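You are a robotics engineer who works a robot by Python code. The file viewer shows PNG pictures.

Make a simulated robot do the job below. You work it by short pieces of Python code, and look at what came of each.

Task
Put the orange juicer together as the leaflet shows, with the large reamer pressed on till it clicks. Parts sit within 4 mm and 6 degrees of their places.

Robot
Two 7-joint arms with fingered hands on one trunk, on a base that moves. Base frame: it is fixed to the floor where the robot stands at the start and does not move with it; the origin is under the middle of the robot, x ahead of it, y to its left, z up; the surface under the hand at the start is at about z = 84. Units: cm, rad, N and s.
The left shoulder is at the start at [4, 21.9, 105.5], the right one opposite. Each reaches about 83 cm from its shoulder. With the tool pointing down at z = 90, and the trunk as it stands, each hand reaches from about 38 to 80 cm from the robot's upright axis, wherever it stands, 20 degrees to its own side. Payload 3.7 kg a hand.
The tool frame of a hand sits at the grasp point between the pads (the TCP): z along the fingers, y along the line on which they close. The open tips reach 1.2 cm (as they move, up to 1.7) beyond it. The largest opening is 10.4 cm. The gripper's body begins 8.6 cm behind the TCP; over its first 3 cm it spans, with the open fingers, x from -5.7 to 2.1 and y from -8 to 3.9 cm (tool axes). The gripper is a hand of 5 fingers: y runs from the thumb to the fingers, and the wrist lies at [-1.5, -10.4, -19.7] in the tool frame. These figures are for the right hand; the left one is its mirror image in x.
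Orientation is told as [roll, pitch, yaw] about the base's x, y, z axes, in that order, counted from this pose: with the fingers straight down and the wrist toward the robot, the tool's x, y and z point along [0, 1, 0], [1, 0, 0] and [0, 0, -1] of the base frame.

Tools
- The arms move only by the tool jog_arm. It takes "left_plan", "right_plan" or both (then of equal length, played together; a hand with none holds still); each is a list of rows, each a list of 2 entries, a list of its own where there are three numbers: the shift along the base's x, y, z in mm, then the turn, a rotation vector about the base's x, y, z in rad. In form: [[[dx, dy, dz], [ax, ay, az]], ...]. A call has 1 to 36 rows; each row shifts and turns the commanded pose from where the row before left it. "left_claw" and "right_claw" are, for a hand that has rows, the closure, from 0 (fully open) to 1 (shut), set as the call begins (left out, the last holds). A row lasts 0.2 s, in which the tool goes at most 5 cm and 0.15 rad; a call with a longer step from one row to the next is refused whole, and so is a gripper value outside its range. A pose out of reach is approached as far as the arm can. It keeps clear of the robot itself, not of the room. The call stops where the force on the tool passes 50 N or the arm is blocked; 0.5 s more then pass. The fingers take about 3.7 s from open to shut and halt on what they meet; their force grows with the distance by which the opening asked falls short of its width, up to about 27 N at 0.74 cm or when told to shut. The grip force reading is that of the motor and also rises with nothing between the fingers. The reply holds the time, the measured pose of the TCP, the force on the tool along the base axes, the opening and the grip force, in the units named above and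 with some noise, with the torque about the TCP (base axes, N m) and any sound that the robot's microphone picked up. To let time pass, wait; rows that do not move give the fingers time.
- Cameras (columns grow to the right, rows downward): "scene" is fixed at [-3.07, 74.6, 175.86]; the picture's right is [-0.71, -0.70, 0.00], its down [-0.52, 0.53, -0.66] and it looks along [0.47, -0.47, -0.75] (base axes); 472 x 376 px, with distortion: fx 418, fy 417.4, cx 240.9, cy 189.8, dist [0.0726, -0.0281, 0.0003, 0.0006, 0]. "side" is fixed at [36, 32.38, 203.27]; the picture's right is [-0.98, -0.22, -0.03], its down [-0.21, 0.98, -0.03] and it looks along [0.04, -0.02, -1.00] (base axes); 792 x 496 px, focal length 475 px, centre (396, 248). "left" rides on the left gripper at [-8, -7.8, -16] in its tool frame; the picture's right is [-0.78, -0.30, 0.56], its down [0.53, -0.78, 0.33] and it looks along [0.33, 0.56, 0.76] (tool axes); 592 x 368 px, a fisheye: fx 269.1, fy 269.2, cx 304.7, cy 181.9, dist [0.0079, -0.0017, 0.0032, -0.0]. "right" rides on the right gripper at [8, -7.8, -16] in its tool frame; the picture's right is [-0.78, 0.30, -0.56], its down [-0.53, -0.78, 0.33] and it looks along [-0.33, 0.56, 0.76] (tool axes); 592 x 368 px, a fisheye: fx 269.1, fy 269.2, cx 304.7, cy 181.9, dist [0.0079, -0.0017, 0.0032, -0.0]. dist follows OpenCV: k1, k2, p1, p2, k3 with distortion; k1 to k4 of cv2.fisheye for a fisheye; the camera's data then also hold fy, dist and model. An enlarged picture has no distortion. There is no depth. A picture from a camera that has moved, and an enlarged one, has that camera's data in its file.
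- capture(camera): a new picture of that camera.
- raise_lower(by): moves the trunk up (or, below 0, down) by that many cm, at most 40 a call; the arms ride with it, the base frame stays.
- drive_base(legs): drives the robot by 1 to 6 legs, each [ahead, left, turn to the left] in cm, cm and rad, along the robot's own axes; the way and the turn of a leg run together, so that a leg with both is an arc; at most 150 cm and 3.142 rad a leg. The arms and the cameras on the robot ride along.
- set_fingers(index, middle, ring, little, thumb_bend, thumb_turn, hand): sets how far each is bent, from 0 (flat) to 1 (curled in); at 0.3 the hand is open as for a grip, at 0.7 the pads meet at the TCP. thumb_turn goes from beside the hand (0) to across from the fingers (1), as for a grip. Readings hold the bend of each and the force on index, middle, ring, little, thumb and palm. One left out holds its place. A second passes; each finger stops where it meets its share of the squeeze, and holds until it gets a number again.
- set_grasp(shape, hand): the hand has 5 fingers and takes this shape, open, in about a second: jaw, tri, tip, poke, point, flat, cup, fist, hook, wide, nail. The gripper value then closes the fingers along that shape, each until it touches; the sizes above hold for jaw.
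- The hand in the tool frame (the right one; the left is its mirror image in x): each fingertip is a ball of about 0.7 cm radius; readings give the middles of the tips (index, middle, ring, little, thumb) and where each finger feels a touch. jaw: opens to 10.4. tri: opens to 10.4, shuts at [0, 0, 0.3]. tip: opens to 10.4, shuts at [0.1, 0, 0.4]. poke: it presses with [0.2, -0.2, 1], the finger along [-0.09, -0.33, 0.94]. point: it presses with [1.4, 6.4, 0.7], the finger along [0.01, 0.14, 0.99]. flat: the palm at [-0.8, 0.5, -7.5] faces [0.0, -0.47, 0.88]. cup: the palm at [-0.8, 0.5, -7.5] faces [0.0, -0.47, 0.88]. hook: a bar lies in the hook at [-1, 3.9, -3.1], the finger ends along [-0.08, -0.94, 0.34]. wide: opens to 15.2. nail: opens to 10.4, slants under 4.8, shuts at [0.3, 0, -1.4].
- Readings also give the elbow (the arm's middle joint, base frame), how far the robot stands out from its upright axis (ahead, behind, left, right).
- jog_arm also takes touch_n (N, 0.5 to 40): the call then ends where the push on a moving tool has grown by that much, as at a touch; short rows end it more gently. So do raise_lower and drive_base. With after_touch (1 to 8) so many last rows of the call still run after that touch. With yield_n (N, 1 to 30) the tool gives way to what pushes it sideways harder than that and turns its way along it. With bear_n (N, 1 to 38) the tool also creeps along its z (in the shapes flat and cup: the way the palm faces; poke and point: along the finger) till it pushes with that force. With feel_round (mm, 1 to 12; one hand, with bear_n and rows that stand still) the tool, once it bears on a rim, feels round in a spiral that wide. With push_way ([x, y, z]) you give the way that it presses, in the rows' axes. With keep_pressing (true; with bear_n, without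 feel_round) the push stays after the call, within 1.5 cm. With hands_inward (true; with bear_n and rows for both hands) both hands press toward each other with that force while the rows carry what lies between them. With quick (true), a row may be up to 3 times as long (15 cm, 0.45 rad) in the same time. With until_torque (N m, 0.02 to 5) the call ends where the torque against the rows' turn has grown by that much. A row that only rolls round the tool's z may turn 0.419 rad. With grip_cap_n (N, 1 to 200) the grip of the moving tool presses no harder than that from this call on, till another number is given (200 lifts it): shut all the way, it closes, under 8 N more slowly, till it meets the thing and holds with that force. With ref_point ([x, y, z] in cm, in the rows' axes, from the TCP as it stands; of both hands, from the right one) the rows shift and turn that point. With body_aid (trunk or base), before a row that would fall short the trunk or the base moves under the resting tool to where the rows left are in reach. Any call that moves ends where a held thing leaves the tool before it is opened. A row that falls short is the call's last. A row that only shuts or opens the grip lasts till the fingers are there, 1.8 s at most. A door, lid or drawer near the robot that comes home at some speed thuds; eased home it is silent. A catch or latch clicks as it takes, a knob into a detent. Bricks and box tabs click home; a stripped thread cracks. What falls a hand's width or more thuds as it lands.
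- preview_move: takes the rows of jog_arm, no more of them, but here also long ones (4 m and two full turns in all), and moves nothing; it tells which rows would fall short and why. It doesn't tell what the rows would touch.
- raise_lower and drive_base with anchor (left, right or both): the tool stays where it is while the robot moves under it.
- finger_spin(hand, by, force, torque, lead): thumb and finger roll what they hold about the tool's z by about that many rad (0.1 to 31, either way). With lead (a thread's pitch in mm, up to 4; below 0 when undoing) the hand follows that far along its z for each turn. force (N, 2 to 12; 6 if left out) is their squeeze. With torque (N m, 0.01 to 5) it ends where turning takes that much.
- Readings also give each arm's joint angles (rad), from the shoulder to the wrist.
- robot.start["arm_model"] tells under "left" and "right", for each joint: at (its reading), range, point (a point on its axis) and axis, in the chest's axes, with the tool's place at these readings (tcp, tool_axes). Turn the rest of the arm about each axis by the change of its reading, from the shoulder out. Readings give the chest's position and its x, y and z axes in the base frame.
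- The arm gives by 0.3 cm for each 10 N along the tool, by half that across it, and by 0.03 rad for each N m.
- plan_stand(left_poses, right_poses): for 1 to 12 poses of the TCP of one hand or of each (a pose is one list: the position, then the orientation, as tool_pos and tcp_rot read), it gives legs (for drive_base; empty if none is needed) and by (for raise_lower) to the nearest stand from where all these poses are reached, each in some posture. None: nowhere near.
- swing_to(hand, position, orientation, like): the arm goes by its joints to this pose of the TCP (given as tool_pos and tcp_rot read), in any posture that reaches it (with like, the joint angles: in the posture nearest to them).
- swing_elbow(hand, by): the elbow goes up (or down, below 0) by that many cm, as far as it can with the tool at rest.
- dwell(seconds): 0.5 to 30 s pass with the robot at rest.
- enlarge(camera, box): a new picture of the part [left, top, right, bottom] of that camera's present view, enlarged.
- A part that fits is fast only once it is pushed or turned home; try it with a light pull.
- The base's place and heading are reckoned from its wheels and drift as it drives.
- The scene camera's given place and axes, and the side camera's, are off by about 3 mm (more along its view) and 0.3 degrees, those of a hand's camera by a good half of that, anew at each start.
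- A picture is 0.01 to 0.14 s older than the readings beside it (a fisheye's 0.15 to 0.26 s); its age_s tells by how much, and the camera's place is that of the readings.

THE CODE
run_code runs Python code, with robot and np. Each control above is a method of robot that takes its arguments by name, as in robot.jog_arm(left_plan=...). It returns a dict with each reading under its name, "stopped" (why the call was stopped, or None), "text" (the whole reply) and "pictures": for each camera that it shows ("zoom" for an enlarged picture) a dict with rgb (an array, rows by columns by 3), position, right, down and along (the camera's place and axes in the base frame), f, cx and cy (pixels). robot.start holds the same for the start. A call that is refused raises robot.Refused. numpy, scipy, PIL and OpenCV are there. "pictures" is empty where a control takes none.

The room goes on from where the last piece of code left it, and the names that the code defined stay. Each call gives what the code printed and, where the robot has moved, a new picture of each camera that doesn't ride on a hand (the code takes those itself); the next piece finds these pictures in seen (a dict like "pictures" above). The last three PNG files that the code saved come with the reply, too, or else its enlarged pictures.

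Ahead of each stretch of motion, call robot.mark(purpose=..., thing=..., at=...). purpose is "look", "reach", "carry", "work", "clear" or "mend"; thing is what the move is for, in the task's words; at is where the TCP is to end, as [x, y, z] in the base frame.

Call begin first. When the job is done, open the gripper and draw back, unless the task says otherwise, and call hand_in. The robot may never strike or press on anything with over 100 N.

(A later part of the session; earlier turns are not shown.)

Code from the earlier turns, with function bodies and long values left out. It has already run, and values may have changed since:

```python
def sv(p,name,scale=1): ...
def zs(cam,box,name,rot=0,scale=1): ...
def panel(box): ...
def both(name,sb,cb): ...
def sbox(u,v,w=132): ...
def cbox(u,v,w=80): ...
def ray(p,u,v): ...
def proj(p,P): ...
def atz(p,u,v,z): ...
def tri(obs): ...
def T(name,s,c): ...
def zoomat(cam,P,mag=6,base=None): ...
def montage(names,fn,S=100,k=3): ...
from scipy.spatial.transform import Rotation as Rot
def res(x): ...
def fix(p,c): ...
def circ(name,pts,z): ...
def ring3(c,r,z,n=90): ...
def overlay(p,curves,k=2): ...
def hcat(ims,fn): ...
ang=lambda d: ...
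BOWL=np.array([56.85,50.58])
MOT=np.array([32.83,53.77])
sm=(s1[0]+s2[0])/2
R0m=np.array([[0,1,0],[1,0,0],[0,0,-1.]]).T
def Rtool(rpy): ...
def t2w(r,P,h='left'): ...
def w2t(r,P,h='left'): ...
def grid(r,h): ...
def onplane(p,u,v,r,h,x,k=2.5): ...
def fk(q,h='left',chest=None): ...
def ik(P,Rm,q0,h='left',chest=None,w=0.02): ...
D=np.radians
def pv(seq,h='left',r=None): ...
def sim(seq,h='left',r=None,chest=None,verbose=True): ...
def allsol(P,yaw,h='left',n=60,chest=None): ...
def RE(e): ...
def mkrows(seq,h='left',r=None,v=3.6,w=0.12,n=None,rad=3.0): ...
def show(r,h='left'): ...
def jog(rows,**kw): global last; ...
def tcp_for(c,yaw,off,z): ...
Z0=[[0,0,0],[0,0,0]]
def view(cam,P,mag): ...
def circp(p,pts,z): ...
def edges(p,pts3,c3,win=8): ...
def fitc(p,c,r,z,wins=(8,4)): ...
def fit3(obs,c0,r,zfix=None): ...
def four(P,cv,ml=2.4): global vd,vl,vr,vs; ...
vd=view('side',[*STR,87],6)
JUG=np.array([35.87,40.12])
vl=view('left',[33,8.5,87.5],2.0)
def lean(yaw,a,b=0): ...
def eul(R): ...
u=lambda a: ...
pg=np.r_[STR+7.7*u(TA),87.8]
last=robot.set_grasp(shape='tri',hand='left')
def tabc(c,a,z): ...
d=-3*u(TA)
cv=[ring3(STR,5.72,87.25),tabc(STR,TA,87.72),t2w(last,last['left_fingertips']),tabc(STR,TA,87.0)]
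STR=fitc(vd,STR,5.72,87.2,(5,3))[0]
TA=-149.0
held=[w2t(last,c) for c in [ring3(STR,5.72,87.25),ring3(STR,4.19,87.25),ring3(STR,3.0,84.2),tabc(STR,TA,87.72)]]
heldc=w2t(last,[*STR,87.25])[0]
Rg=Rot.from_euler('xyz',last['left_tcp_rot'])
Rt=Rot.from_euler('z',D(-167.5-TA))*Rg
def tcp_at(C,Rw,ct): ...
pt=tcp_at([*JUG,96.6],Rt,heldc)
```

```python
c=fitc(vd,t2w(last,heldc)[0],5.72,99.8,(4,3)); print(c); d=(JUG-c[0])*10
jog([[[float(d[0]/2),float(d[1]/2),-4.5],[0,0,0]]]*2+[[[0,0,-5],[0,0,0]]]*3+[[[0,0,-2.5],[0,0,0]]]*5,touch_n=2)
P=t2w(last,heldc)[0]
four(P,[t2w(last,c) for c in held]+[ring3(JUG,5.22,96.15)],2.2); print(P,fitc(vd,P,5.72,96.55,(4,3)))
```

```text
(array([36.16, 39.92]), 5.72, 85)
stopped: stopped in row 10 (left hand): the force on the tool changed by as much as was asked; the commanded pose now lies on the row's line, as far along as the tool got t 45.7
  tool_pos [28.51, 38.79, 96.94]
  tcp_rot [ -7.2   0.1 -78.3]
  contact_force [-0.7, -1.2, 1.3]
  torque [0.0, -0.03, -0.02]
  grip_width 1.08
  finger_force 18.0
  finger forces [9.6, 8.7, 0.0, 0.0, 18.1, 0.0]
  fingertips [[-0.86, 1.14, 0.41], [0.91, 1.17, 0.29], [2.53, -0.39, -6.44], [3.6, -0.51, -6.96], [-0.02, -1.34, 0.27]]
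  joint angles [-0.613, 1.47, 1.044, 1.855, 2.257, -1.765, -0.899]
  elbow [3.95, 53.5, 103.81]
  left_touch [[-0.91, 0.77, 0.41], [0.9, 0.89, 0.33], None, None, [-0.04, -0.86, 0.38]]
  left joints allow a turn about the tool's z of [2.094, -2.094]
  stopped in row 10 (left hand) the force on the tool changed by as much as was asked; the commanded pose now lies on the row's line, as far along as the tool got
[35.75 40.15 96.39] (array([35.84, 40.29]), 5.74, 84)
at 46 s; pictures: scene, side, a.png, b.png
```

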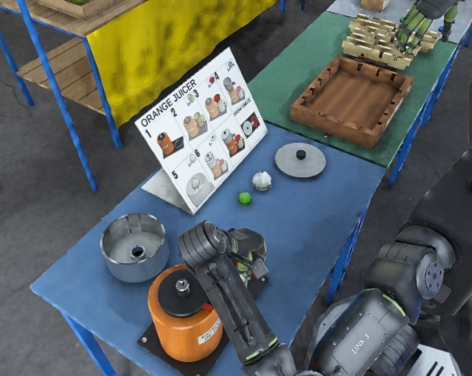

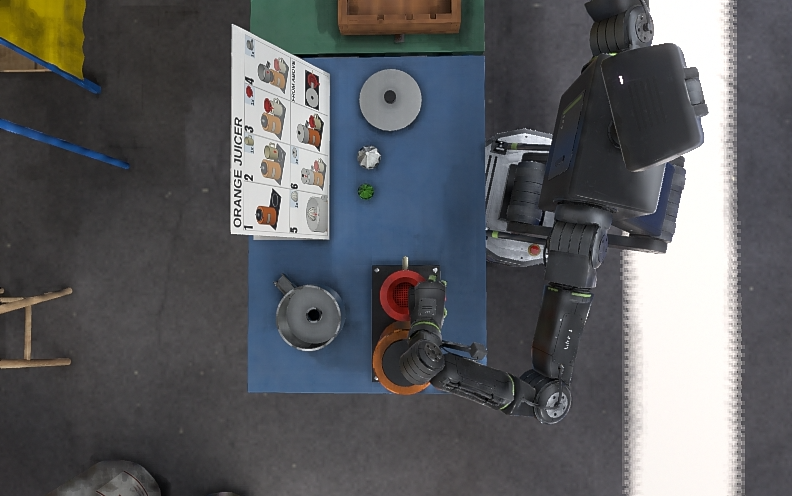

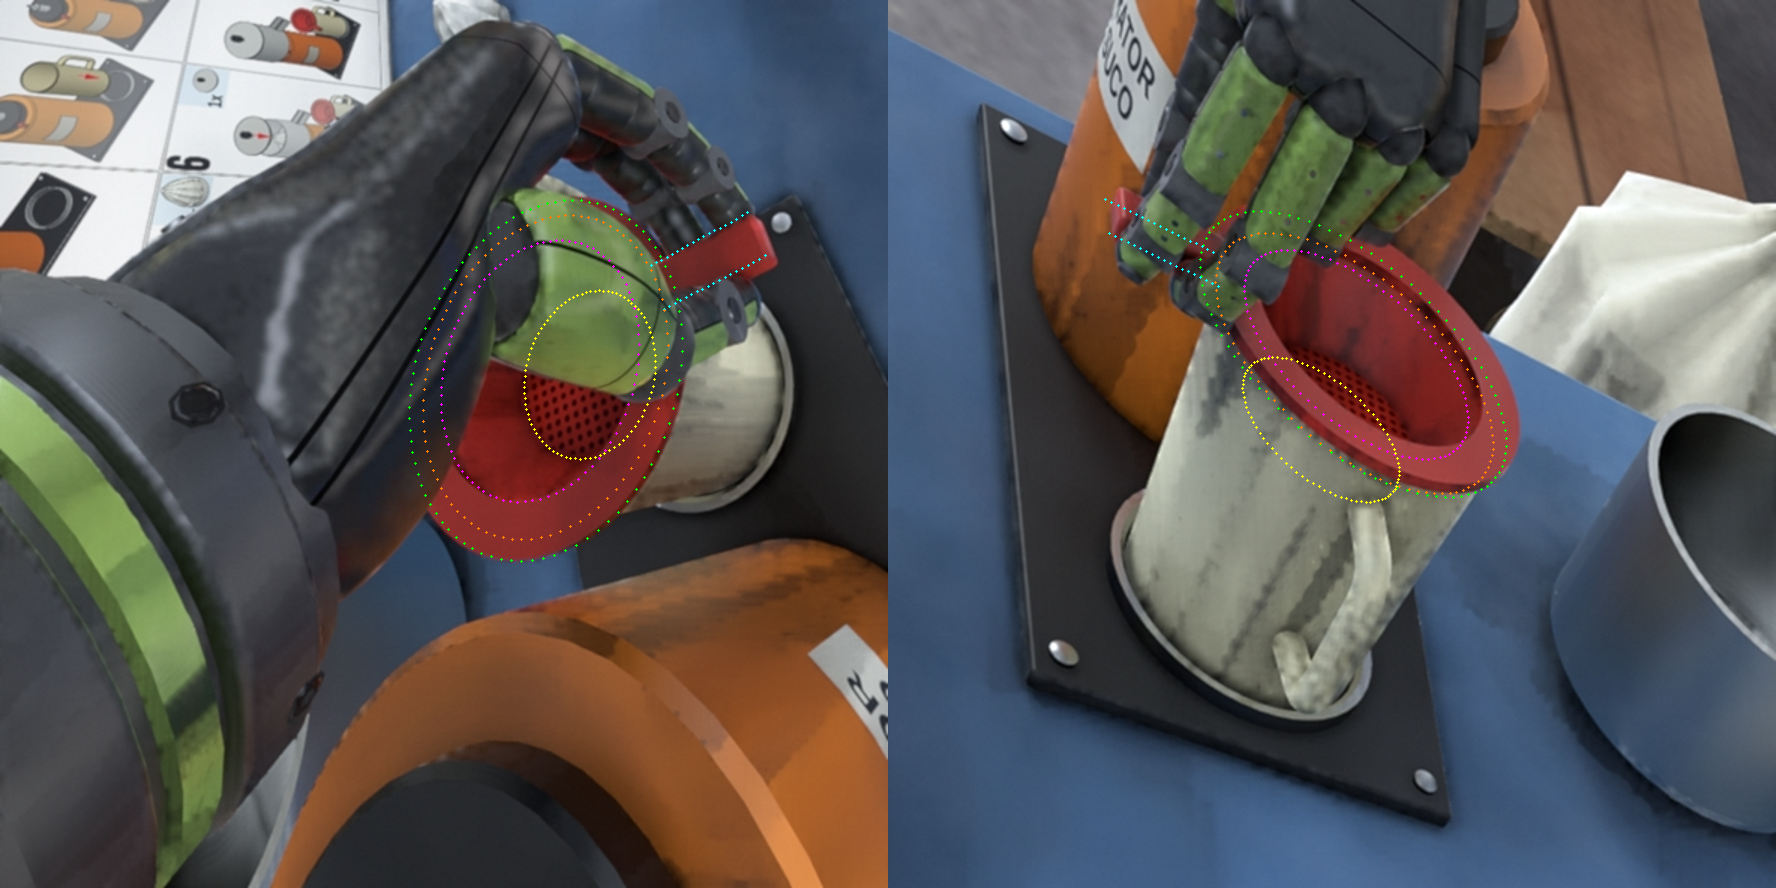

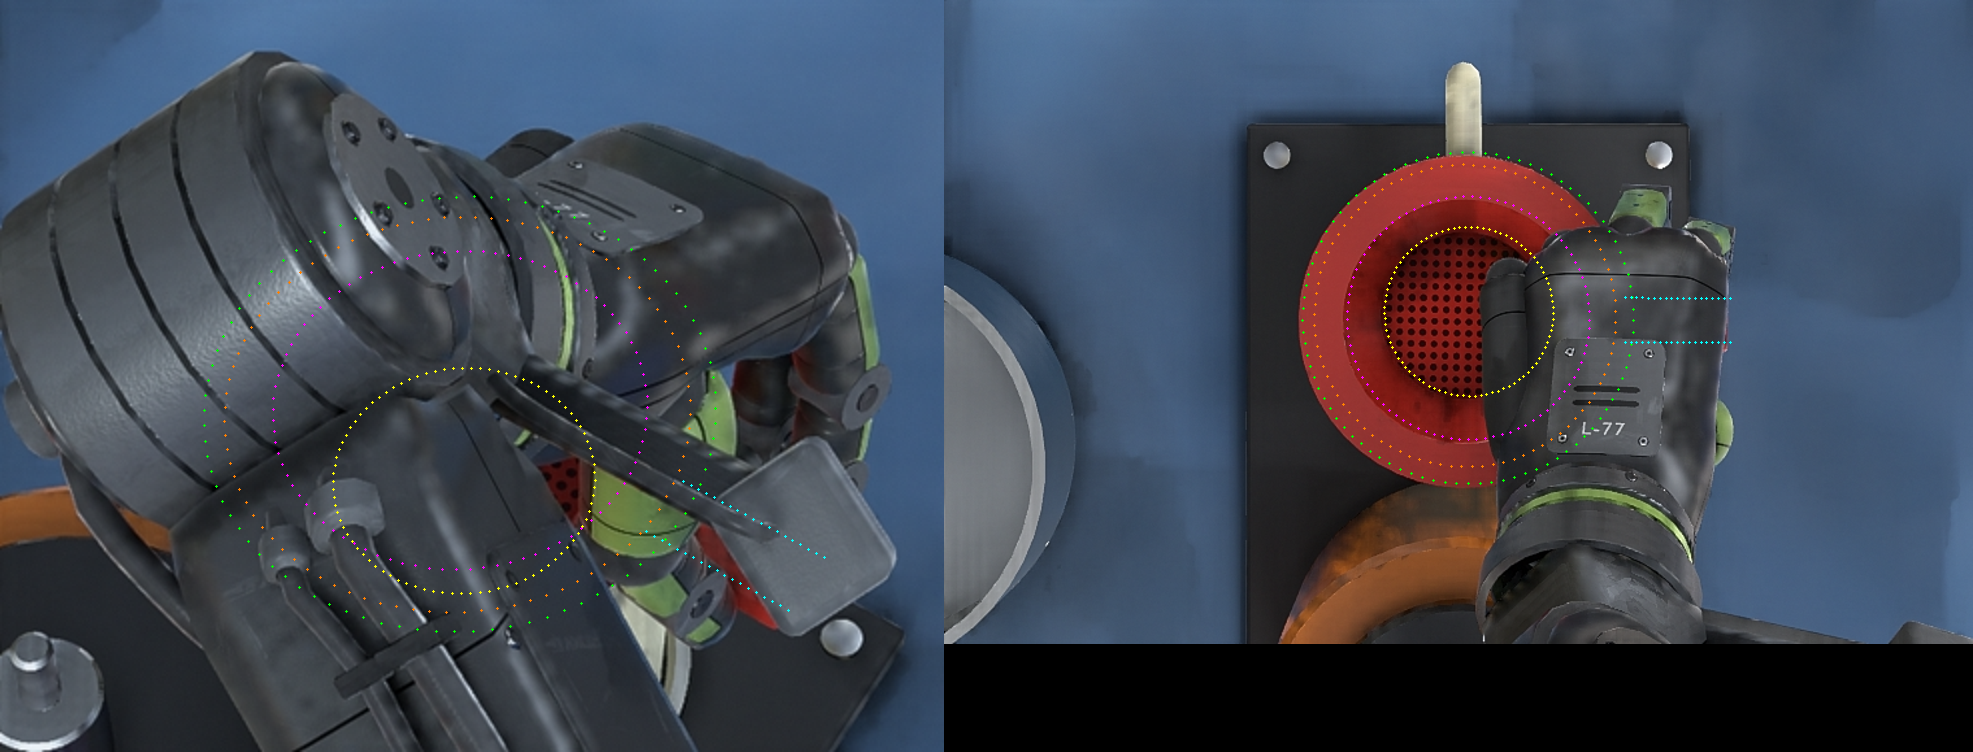

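```python
vs=view('scene',[*BOWL,87],6); vd=view('side',[*BOWL,88],5)
print(fitc(vd,BOWL,7.64,92.7,(4,3)),fitc(vd,BOWL,1.48,87.05,(4,3)),fitc(vd,BOWL,1.91,87.05,(3,2)))
cv=[ring3(BOWL,7.64,92.7),ring3(BOWL,1.91,87.05),ring3(BOWL,1.91,85.3),ring3(BOWL,7.15,85.3),ring3(BOWL,7.64,84.0)]
overlay(vs,cv,3).save('a.png')
p=np.array(last['left_tool_pos'])
sq=[(p+[0,0,5],eul(lean(-76,6))),([44,42,104],-5),([*BOWL,101],50),([*BOWL,95],55),([*BOWL,86.7],55),([*BOWL,111],45),([*MOT,111],10.4),([*MOT,104],10.4)]
print(pv(sq)['text']); sim(sq)
```

```text
(array([56.87, 50.58]), 7.65, 120) (array([56.81, 50.53]), 1.49, 120) (array([56.8 , 50.52]), 1.91, 117)
every row is in reach
left fingertips at the last pose, as now bent (base frame): [[34.2, 53.2, 103.5], [33.9, 54.9, 103.6], [32.0, 56.2, 110.4], [31.7, 57.4, 110.9], [31.6, 53.6, 103.6]]
[ 28.51  38.79 101.94] [np.float64(-6.000000000000002), np.float64(0.0), np.float64(-76.0)] q [-0.55  1.53  1.12  1.81  2.31 -1.82 -0.8 ] elbow [  5.  54. 106.] wrist [ 29.  50. 121.] 0.0
[ 44.  42. 104.] -5 q [-0.59  1.73  1.07  1.79  1.64 -1.38  0.29] elbow [  9.  53. 111.] wrist [ 34.  44. 124.] 0.0
[ 56.85  50.58 101.  ] 50 q [-0.88  2.19  0.94  1.23  1.38 -1.34  1.09] elbow [ 20.  47. 117.] wrist [ 49.  44. 121.] 0.0
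[56.85 50.58 95.  ] 55 q [-0.97  2.17  0.9   1.3   1.31 -1.29  1.28] elbow [ 21.  47. 116.] wrist [ 50.  43. 115.] 0.0
[56.85 50.58 86.7 ] 55 q [-1.11  2.15  0.85  1.35  1.24 -1.14  1.41] elbow [ 21.  47. 113.] wrist [ 50.  43. 106.] 0.0
[ 56.85  50.58 111.  ] 45 q [-0.79  2.3   1.01  0.99  1.48 -1.45  0.8 ] elbow [ 21.  44. 121.] wrist [ 48.  44. 131.] 0.0
[ 32.83  53.77 111.  ] 10.4 q [-0.27  1.56  1.21  1.66  1.48 -1.88  0.19] elbow [  5.  54. 107.] wrist [ 22.  53. 131.] 0.0
[ 32.83  53.77 104.  ] 10.4 q [-0.31  1.37  1.18  1.82  1.4  -1.82  0.19] elbow [  3.  53. 101.] wrist [ 22.  53. 124.] 0.0
at 46 s; pictures: scene, side, a.png
```

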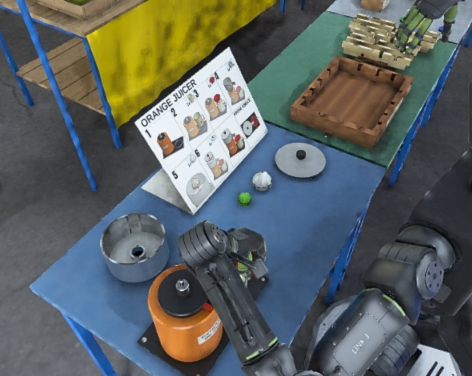

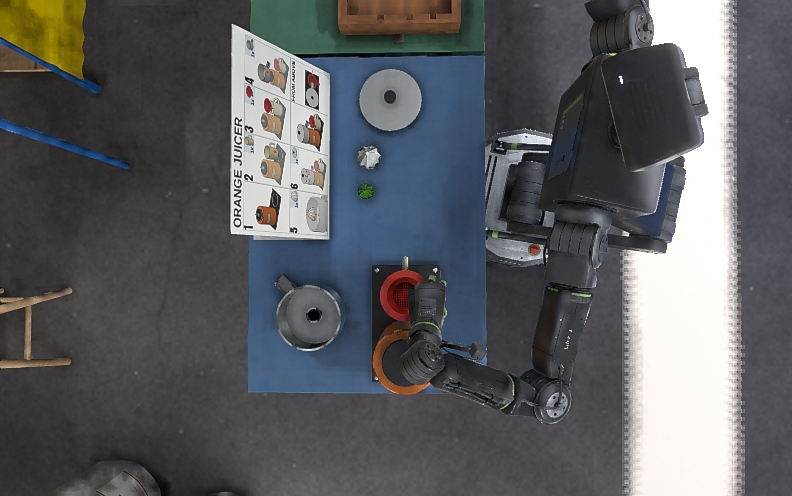

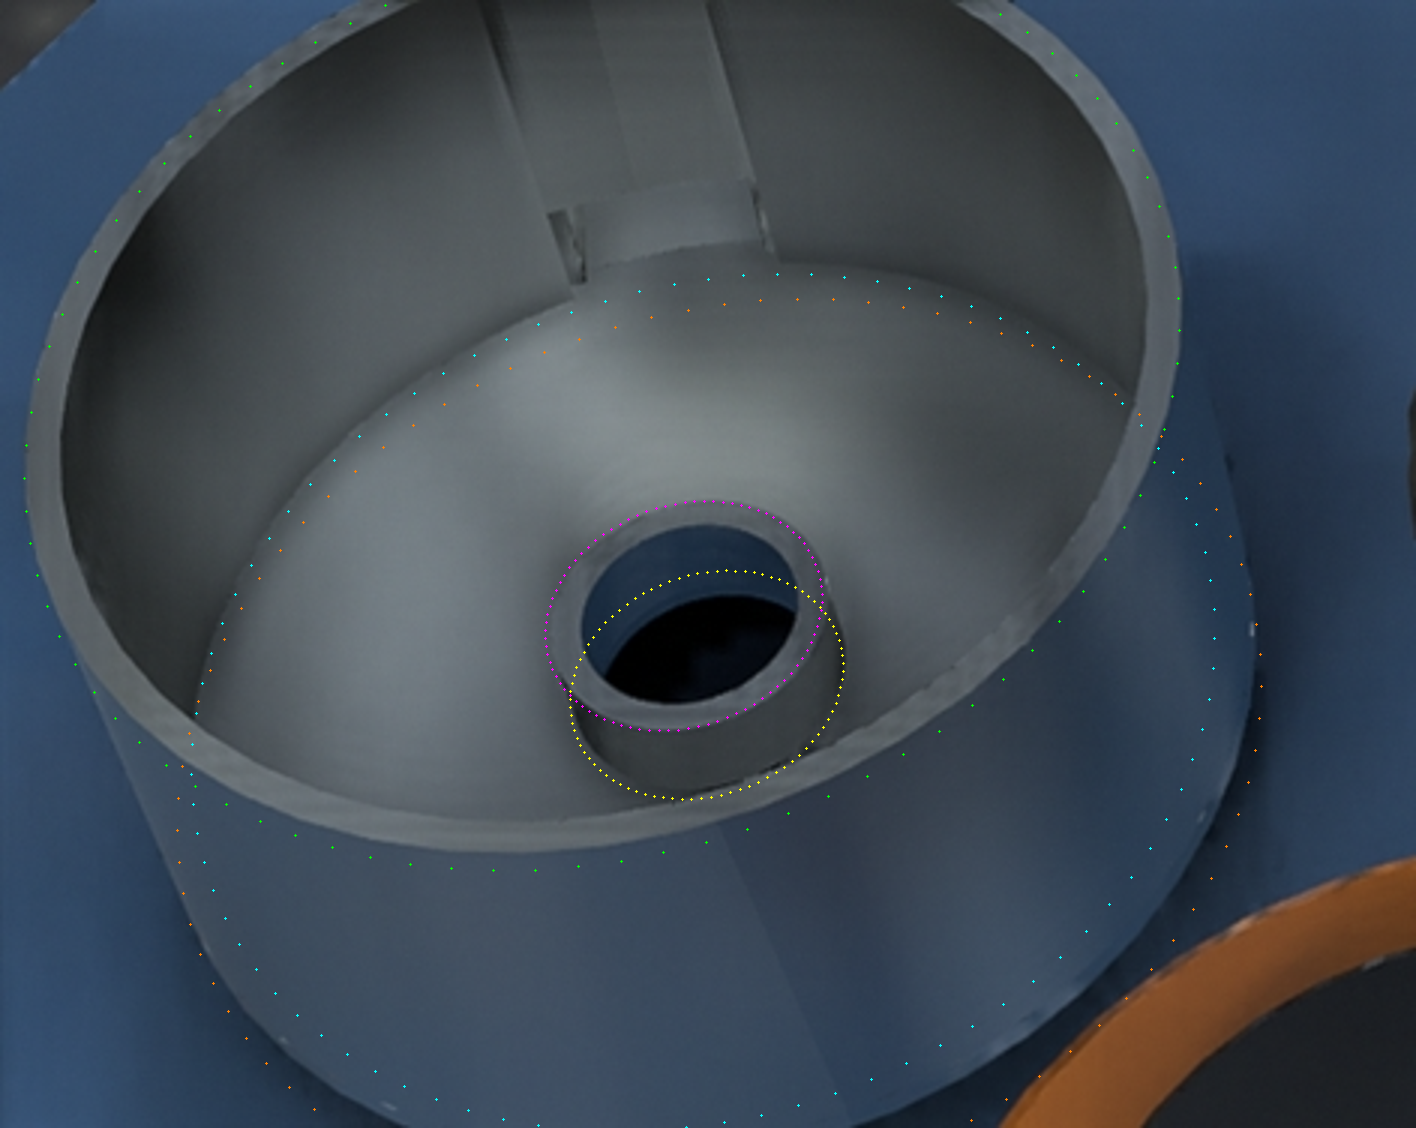

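```python
BOWL=np.array([56.8,50.52])
p=np.array(last['left_tool_pos'])
robot.mark(purpose='clear',thing='strainer',at=[float(a) for a in p])
jog([Z0]*3,left_claw=0.62)
robot.mark(purpose='reach',thing='bowl',at=[56.8,50.5,86.75])
jog(mkrows([(p+[0,-.3,5],lean(-74,5)),([44,42,104],-5),([*(BOWL-[.5,.3]),101],48),([*BOWL,96],55)],v=3.4,w=.13,rad=2),left_claw=0.5)
cv=[ring3(BOWL,7.62,93.1),ring3(BOWL,1.91,87.05),t2w(last,last['left_fingertips'])]
four([*BOWL,92],cv,2.2)
vj=view('side',[*JUG,96],6); vjr=view('right',[*JUG,96],6); cv=[ring3(JUG,5.72,96.55),tabc(JUG,-167.5,97.0)]
hcat([overlay(vj,cv,1.3),overlay(vjr,cv,1.2)],'c.png')
```

```text
stopped: None t 47.3
  tool_pos [28.52, 38.81, 96.9]
  tcp_rot [ -7.2   0.1 -78.3]
  contact_force [0.3, 0.0, -0.5]
  torque [-0.01, 0.02, 0.01]
  grip_width 3.99
  finger_force 0.0
  finger forces [0.0, 0.0, 0.1, 0.0, 0.0, 0.0]
  fingertips [[-0.92, 2.66, 0.41], [0.95, 2.7, 0.47], [2.52, -0.68, -5.65], [3.67, -0.82, -6.27], [0.04, -2.78, 0.28]]
  joint angles [-0.613, 1.47, 1.044, 1.855, 2.257, -1.765, -0.901]
  elbow [3.95, 53.5, 103.81]
  left_mean force [-0.13, -0.09, 0.37]
  right_mean force [0.06, -0.08, 0.08]
  left joints allow a turn about the tool's z of [2.094, -2.094]
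stopped: None t 52.9
  tool_pos [56.88, 50.56, 95.86]
  tcp_rot [ 0.   0.2 55.1]
  contact_force [-0.9, -0.1, -0.4]
  torque [0.01, 0.01, -0.01]
  grip_width 5.18
  finger_force 0.1
  finger forces [0.1, 0.0, 0.0, 0.0, 0.0, 0.0]
  fingertips [[-0.95, 3.32, 0.41], [0.96, 3.3, 0.43], [2.47, -0.67, -5.44], [3.61, -0.77, -6.25], [-0.08, -3.4, 0.25]]
  joint angles [-0.93, 2.187, 0.866, 1.292, 1.346, -1.29, 1.264]
  elbow [20.61, 46.63, 116.75]
  left joints allow a turn about the tool's z of [1.745, -0.873]
at 53 s; pictures: scene, side, a.png, b.png, c.png
```

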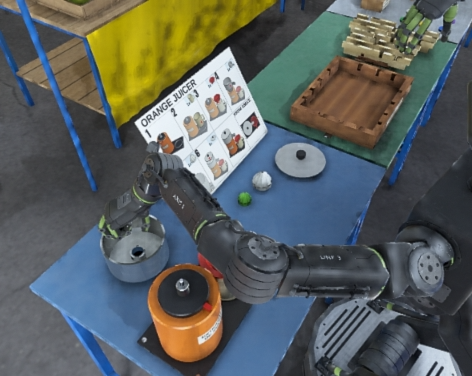

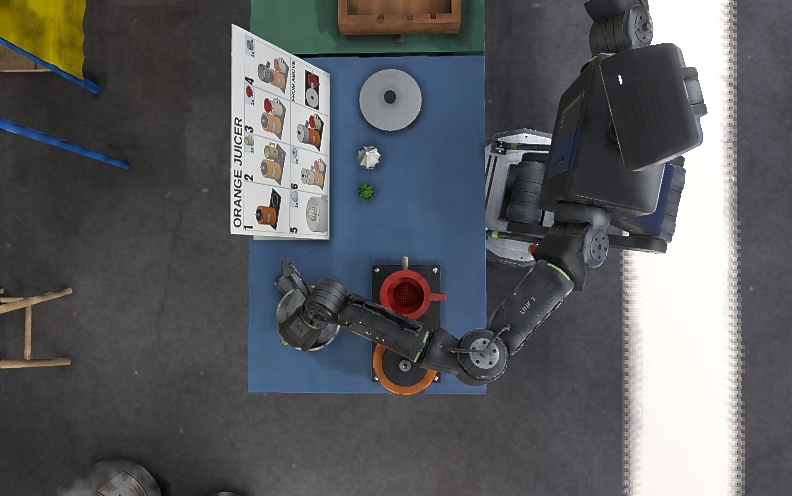

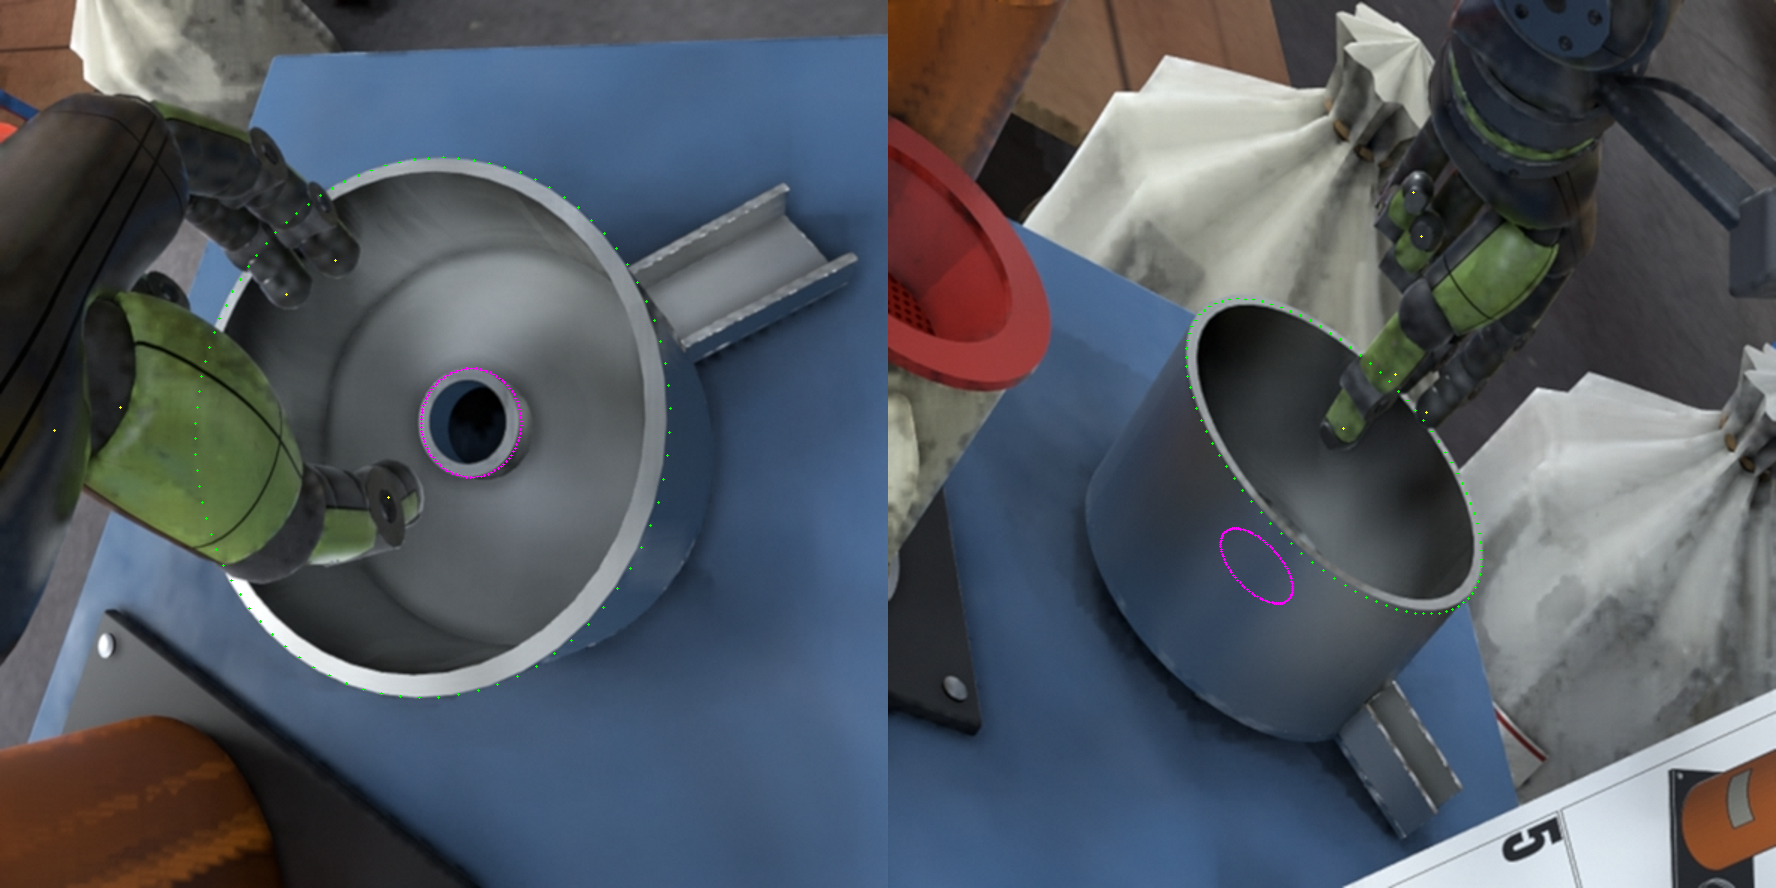

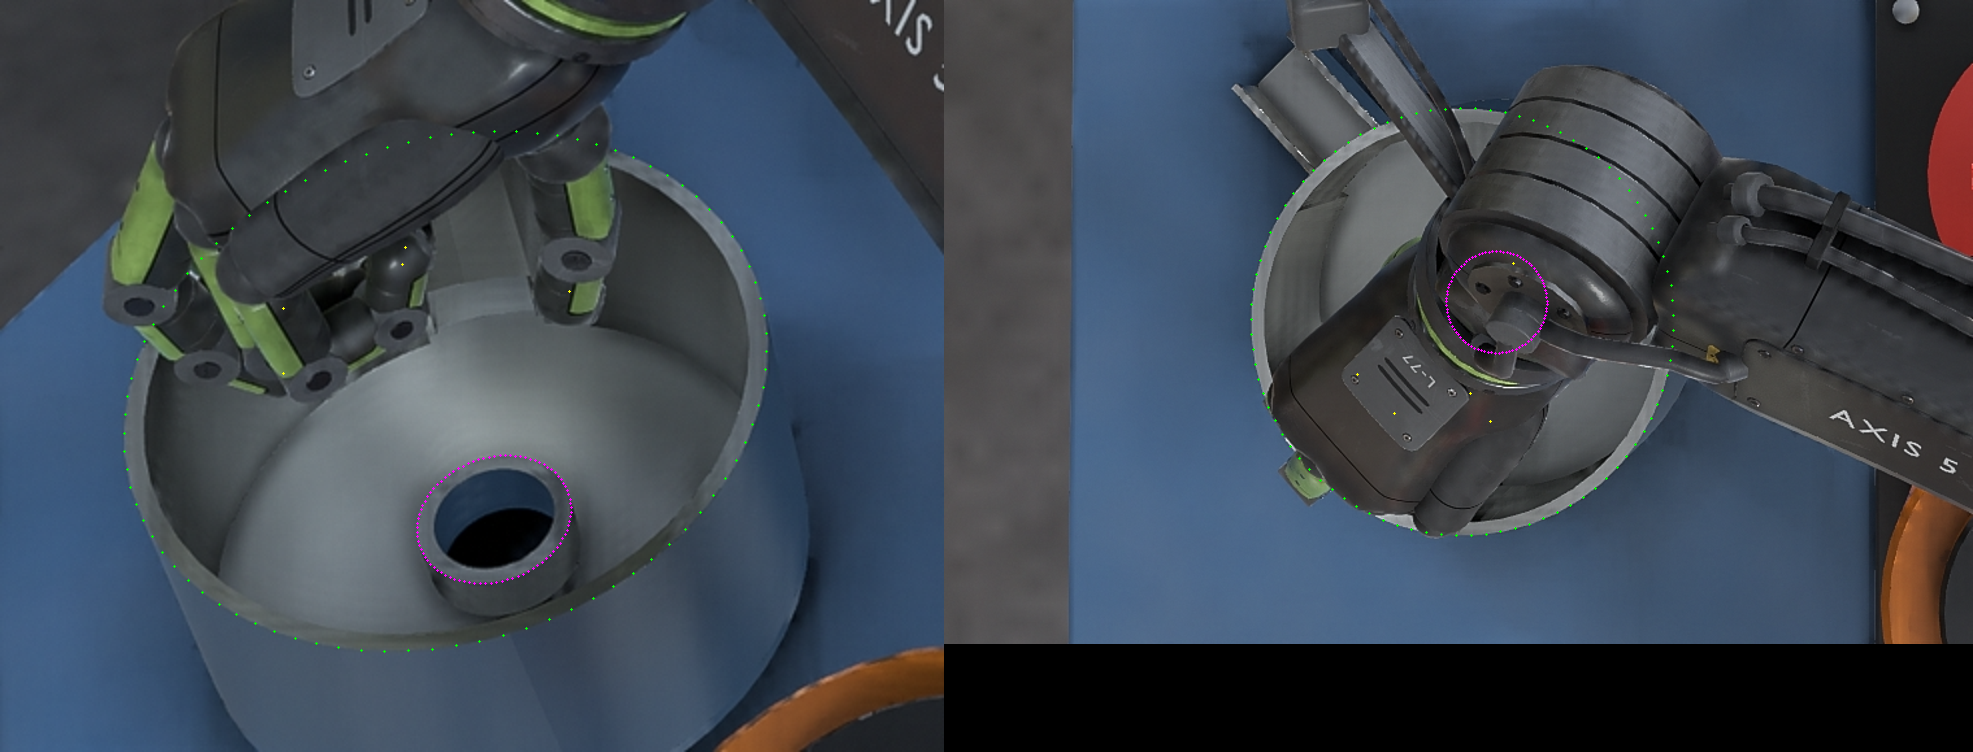

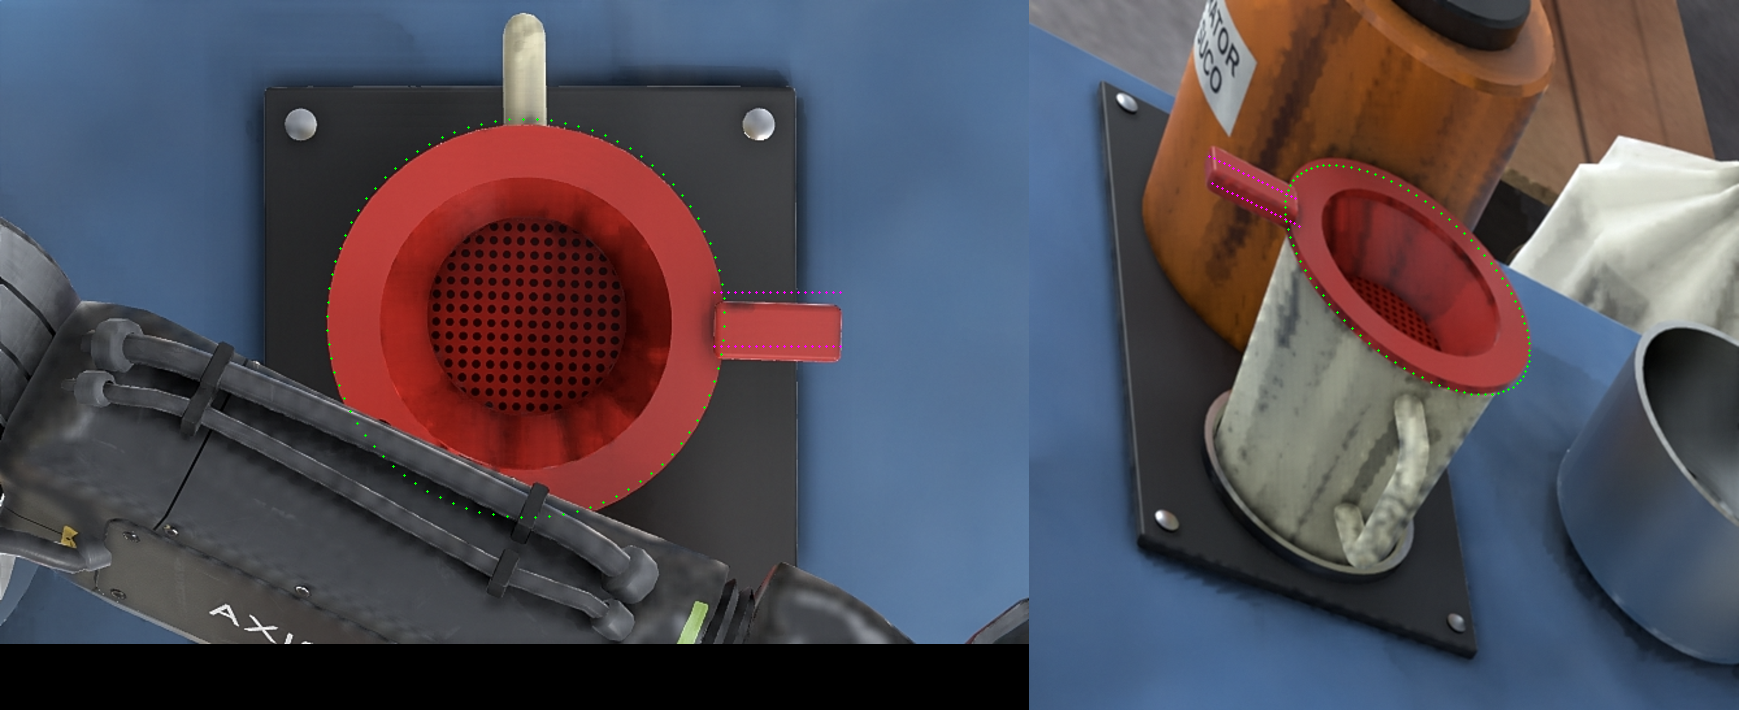

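```python
a1=atz(vl,787/1.5,186/1.5,86.5);a2=atz(vl,855/1.5,257/1.5,86.5); cb=fitc(vl,BOWL,1.48,87.05,(4,3)); print(cb,ang(((a1+a2)/2)[:2]-cb[0]),ang(sm[:2]-BOWL))
jog([[[-.4,-.2,-5],[0,0,0]]]+[[[0,0,-5],[0,0,0]]]*16+[[[0,0,-3],[0,0,0]]]*2,touch_n=4)
cv=[ring3(BOWL,7.62,93.1),ring3(BOWL,1.91,87.05),t2w(last,last['left_fingertips']),ring3(BOWL,1.91,85.45)]
four([*BOWL,88],cv,2.4)
```

```text
(array([56.76, 50.64]), 1.48, 120) -32.8 -32.6
stopped: None t 57.6
  tool_pos [56.8, 50.44, 86.92]
  tcp_rot [-0.1  0.1 54.9]
  contact_force [-0.1, 1.2, 1.5]
  torque [0.06, 0.0, 0.01]
  grip_width 5.16
  finger_force 0.0
  finger forces [0.0, 1.1, 0.0, 0.0, 0.0, 0.0]
  fingertips [[-0.95, 3.32, 0.41], [0.96, 3.3, 0.43], [2.47, -0.67, -5.44], [3.61, -0.77, -6.25], [-0.08, -3.4, 0.25]]
  joint angles [-0.967, 2.236, 0.599, 1.354, 1.363, -1.035, 1.449]
  elbow [22.01, 46.23, 115.86]
  left_touch [None, [1.21, 3.25, 1.15], None, None, None]
  left joints allow a turn about the tool's z of [1.571, -0.698]
at 58 s; pictures: scene, side, a.png, b.png
```

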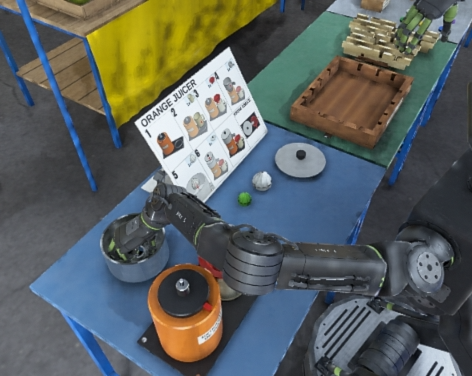

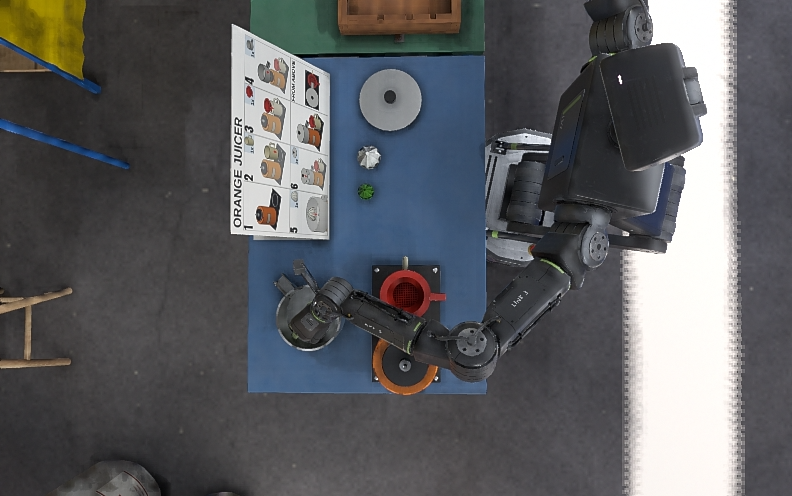

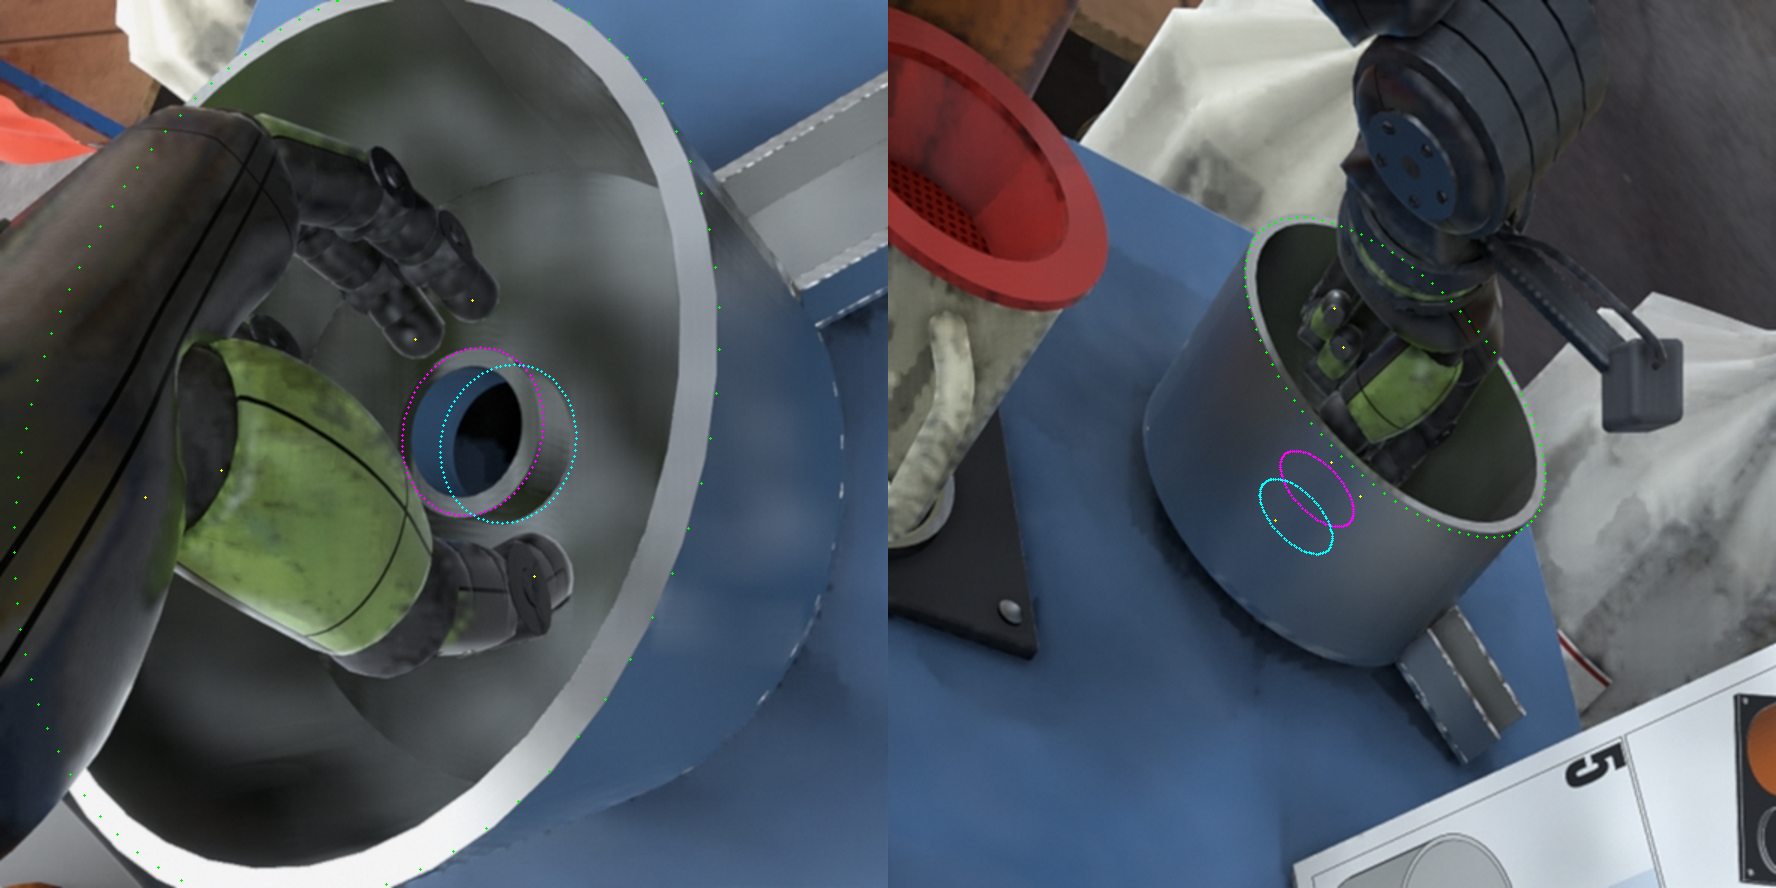

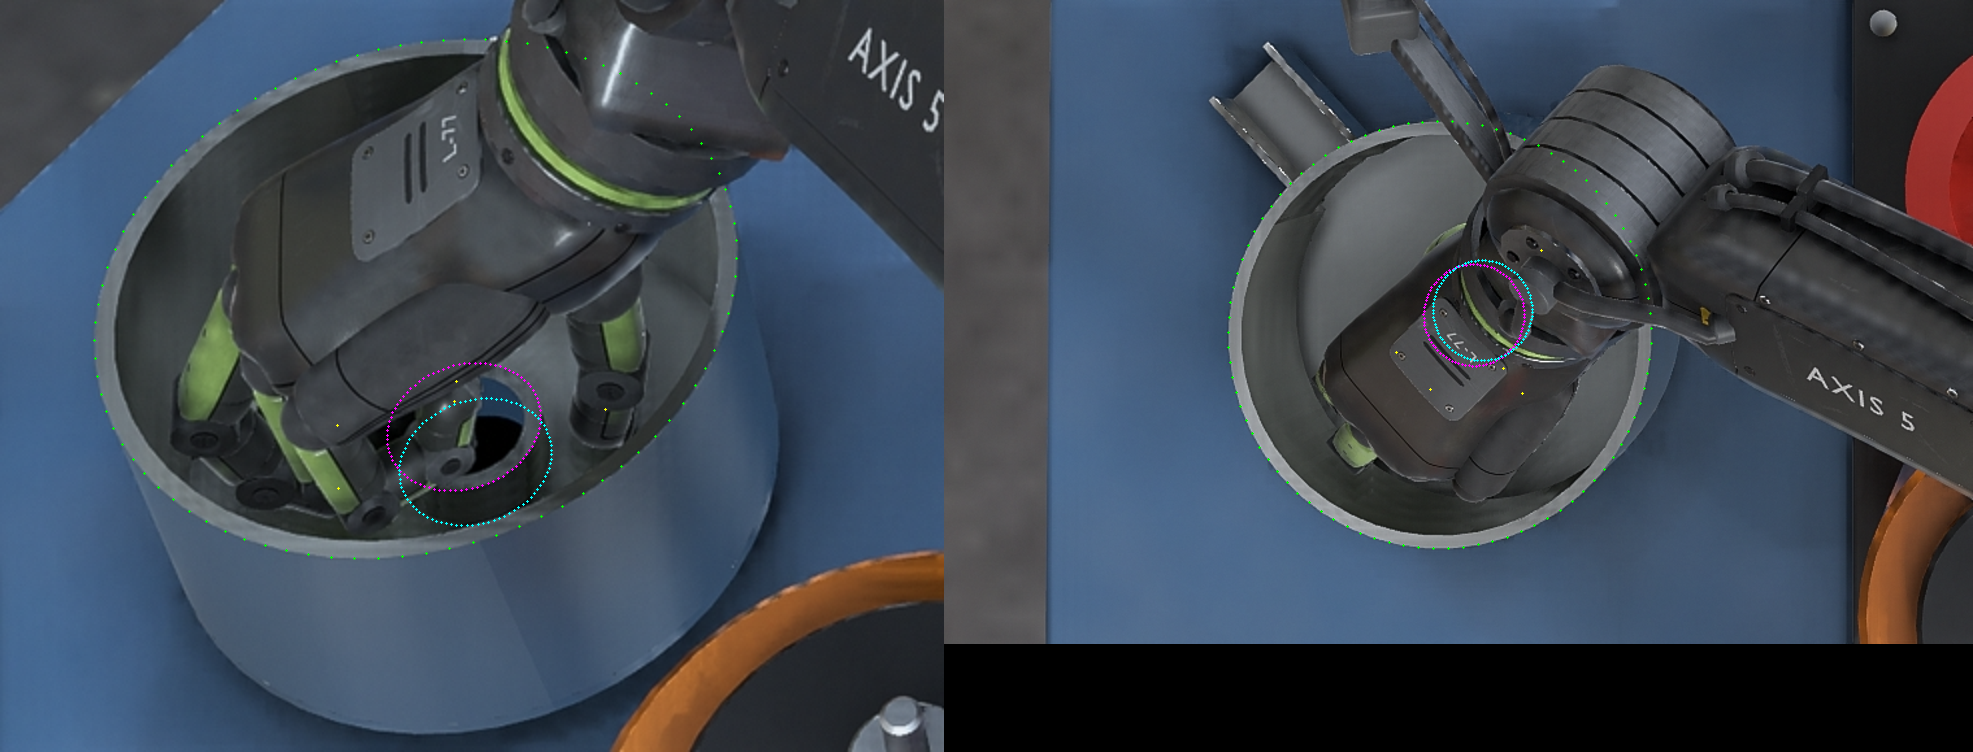

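```python
jog([[[0,.8,.5],[0,0,0]]]+[Z0]*7,left_claw=1.0,grip_cap_n=25)
def spout(c,a,z):
    n=u(a+90); return np.array([[*(c+s*u(a)+k*1.48*n),z] for s in np.arange(11,13.05,.25) for k in(-1,1)])
vd=view('side',[*BOWL,90],5); cb=fitc(vd,BOWL,7.62,93.1,(5,3)); print(cb)
held=[w2t(last,c) for c in [ring3(cb[0],7.62,93.1),ring3(cb[0],1.48,87.05),ring3(cb[0],7.62,85.0),spout(cb[0],-32.7,86.5)]]; heldc=w2t(last,[*cb[0],87.05])[0]; Rg=Rot.from_euler('xyz',last['left_tcp_rot'])
overlay(vd,[t2w(last,c) for c in held],2).save('c.png')
if last['left_finger forces'][4]>15:
    robot.mark(purpose='carry',thing='bowl',at=[32.8,53.8,103.9])
    jog([[[0,0,4],[0,0,0]],[[0,0,9],[0,0,0]],[[0,0,11],[0,0,0]],[[0,0,7],[0,0,0]]])
four(t2w(last,heldc)[0]+[1,-1,1],[t2w(last,c) for c in held],1.8)
```

```text
stopped: None t 60.6
  tool_pos [56.8, 50.61, 86.74]
  tcp_rot [-0.1  0.2 54.9]
  contact_force [-0.4, -0.7, 0.5]
  torque [0.0, 0.02, -0.02]
  grip_width 2.9
  finger_force 17.1
  finger forces [7.1, 8.1, 0.0, 0.0, 15.8, 0.1]
  fingertips [[-0.79, 2.04, 0.5], [0.83, 2.08, 0.38], [2.46, -0.45, -6.53], [3.7, -0.48, -7.07], [0.07, -2.34, 0.31]]
  joint angles [-0.969, 2.234, 0.599, 1.353, 1.367, -1.033, 1.443]
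  elbow [21.78, 46.52, 116.05]
  left_mean force [0.35, -0.78, 0.69]
  left_touch [[-0.54, 1.64, 0.45], [0.74, 1.77, 0.4], None, None, [0.08, -1.91, 0.25]]
  right_mean force [0.09, -0.07, 0.11]
  left joints allow a turn about the tool's z of [1.571, -0.698]
(array([56.82, 50.65]), 7.63, 97)
stopped: None t 61.7
  tool_pos [56.93, 50.75, 89.92]
  tcp_rot [ 0.1 -0.1 54.9]
  contact_force [-0.6, -0.2, -2.8]
  torque [-0.01, 0.03, -0.03]
  grip_width 2.67
  finger_force 24.7
  finger forces [9.7, 11.8, 0.0, 0.0, 21.5, 0.0]
  fingertips [[-0.87, 1.86, 0.36], [0.83, 2.08, 0.38], [2.49, -0.4, -6.59], [3.7, -0.48, -7.07], [0.03, -2.32, 0.31]]
  joint angles [-0.906, 2.234, 0.604, 1.353, 1.391, -1.084, 1.4]
  elbow [21.27, 46.35, 117.01]
  left_touch [[-0.72, 1.45, 0.42], [0.9, 1.65, 0.34], None, None, [0.17, -1.77, 0.29]]
  left joints allow a turn about the tool's z of [1.571, -0.873]
at 62 s; pictures: scene, side, c.png, a.png, b.png
```

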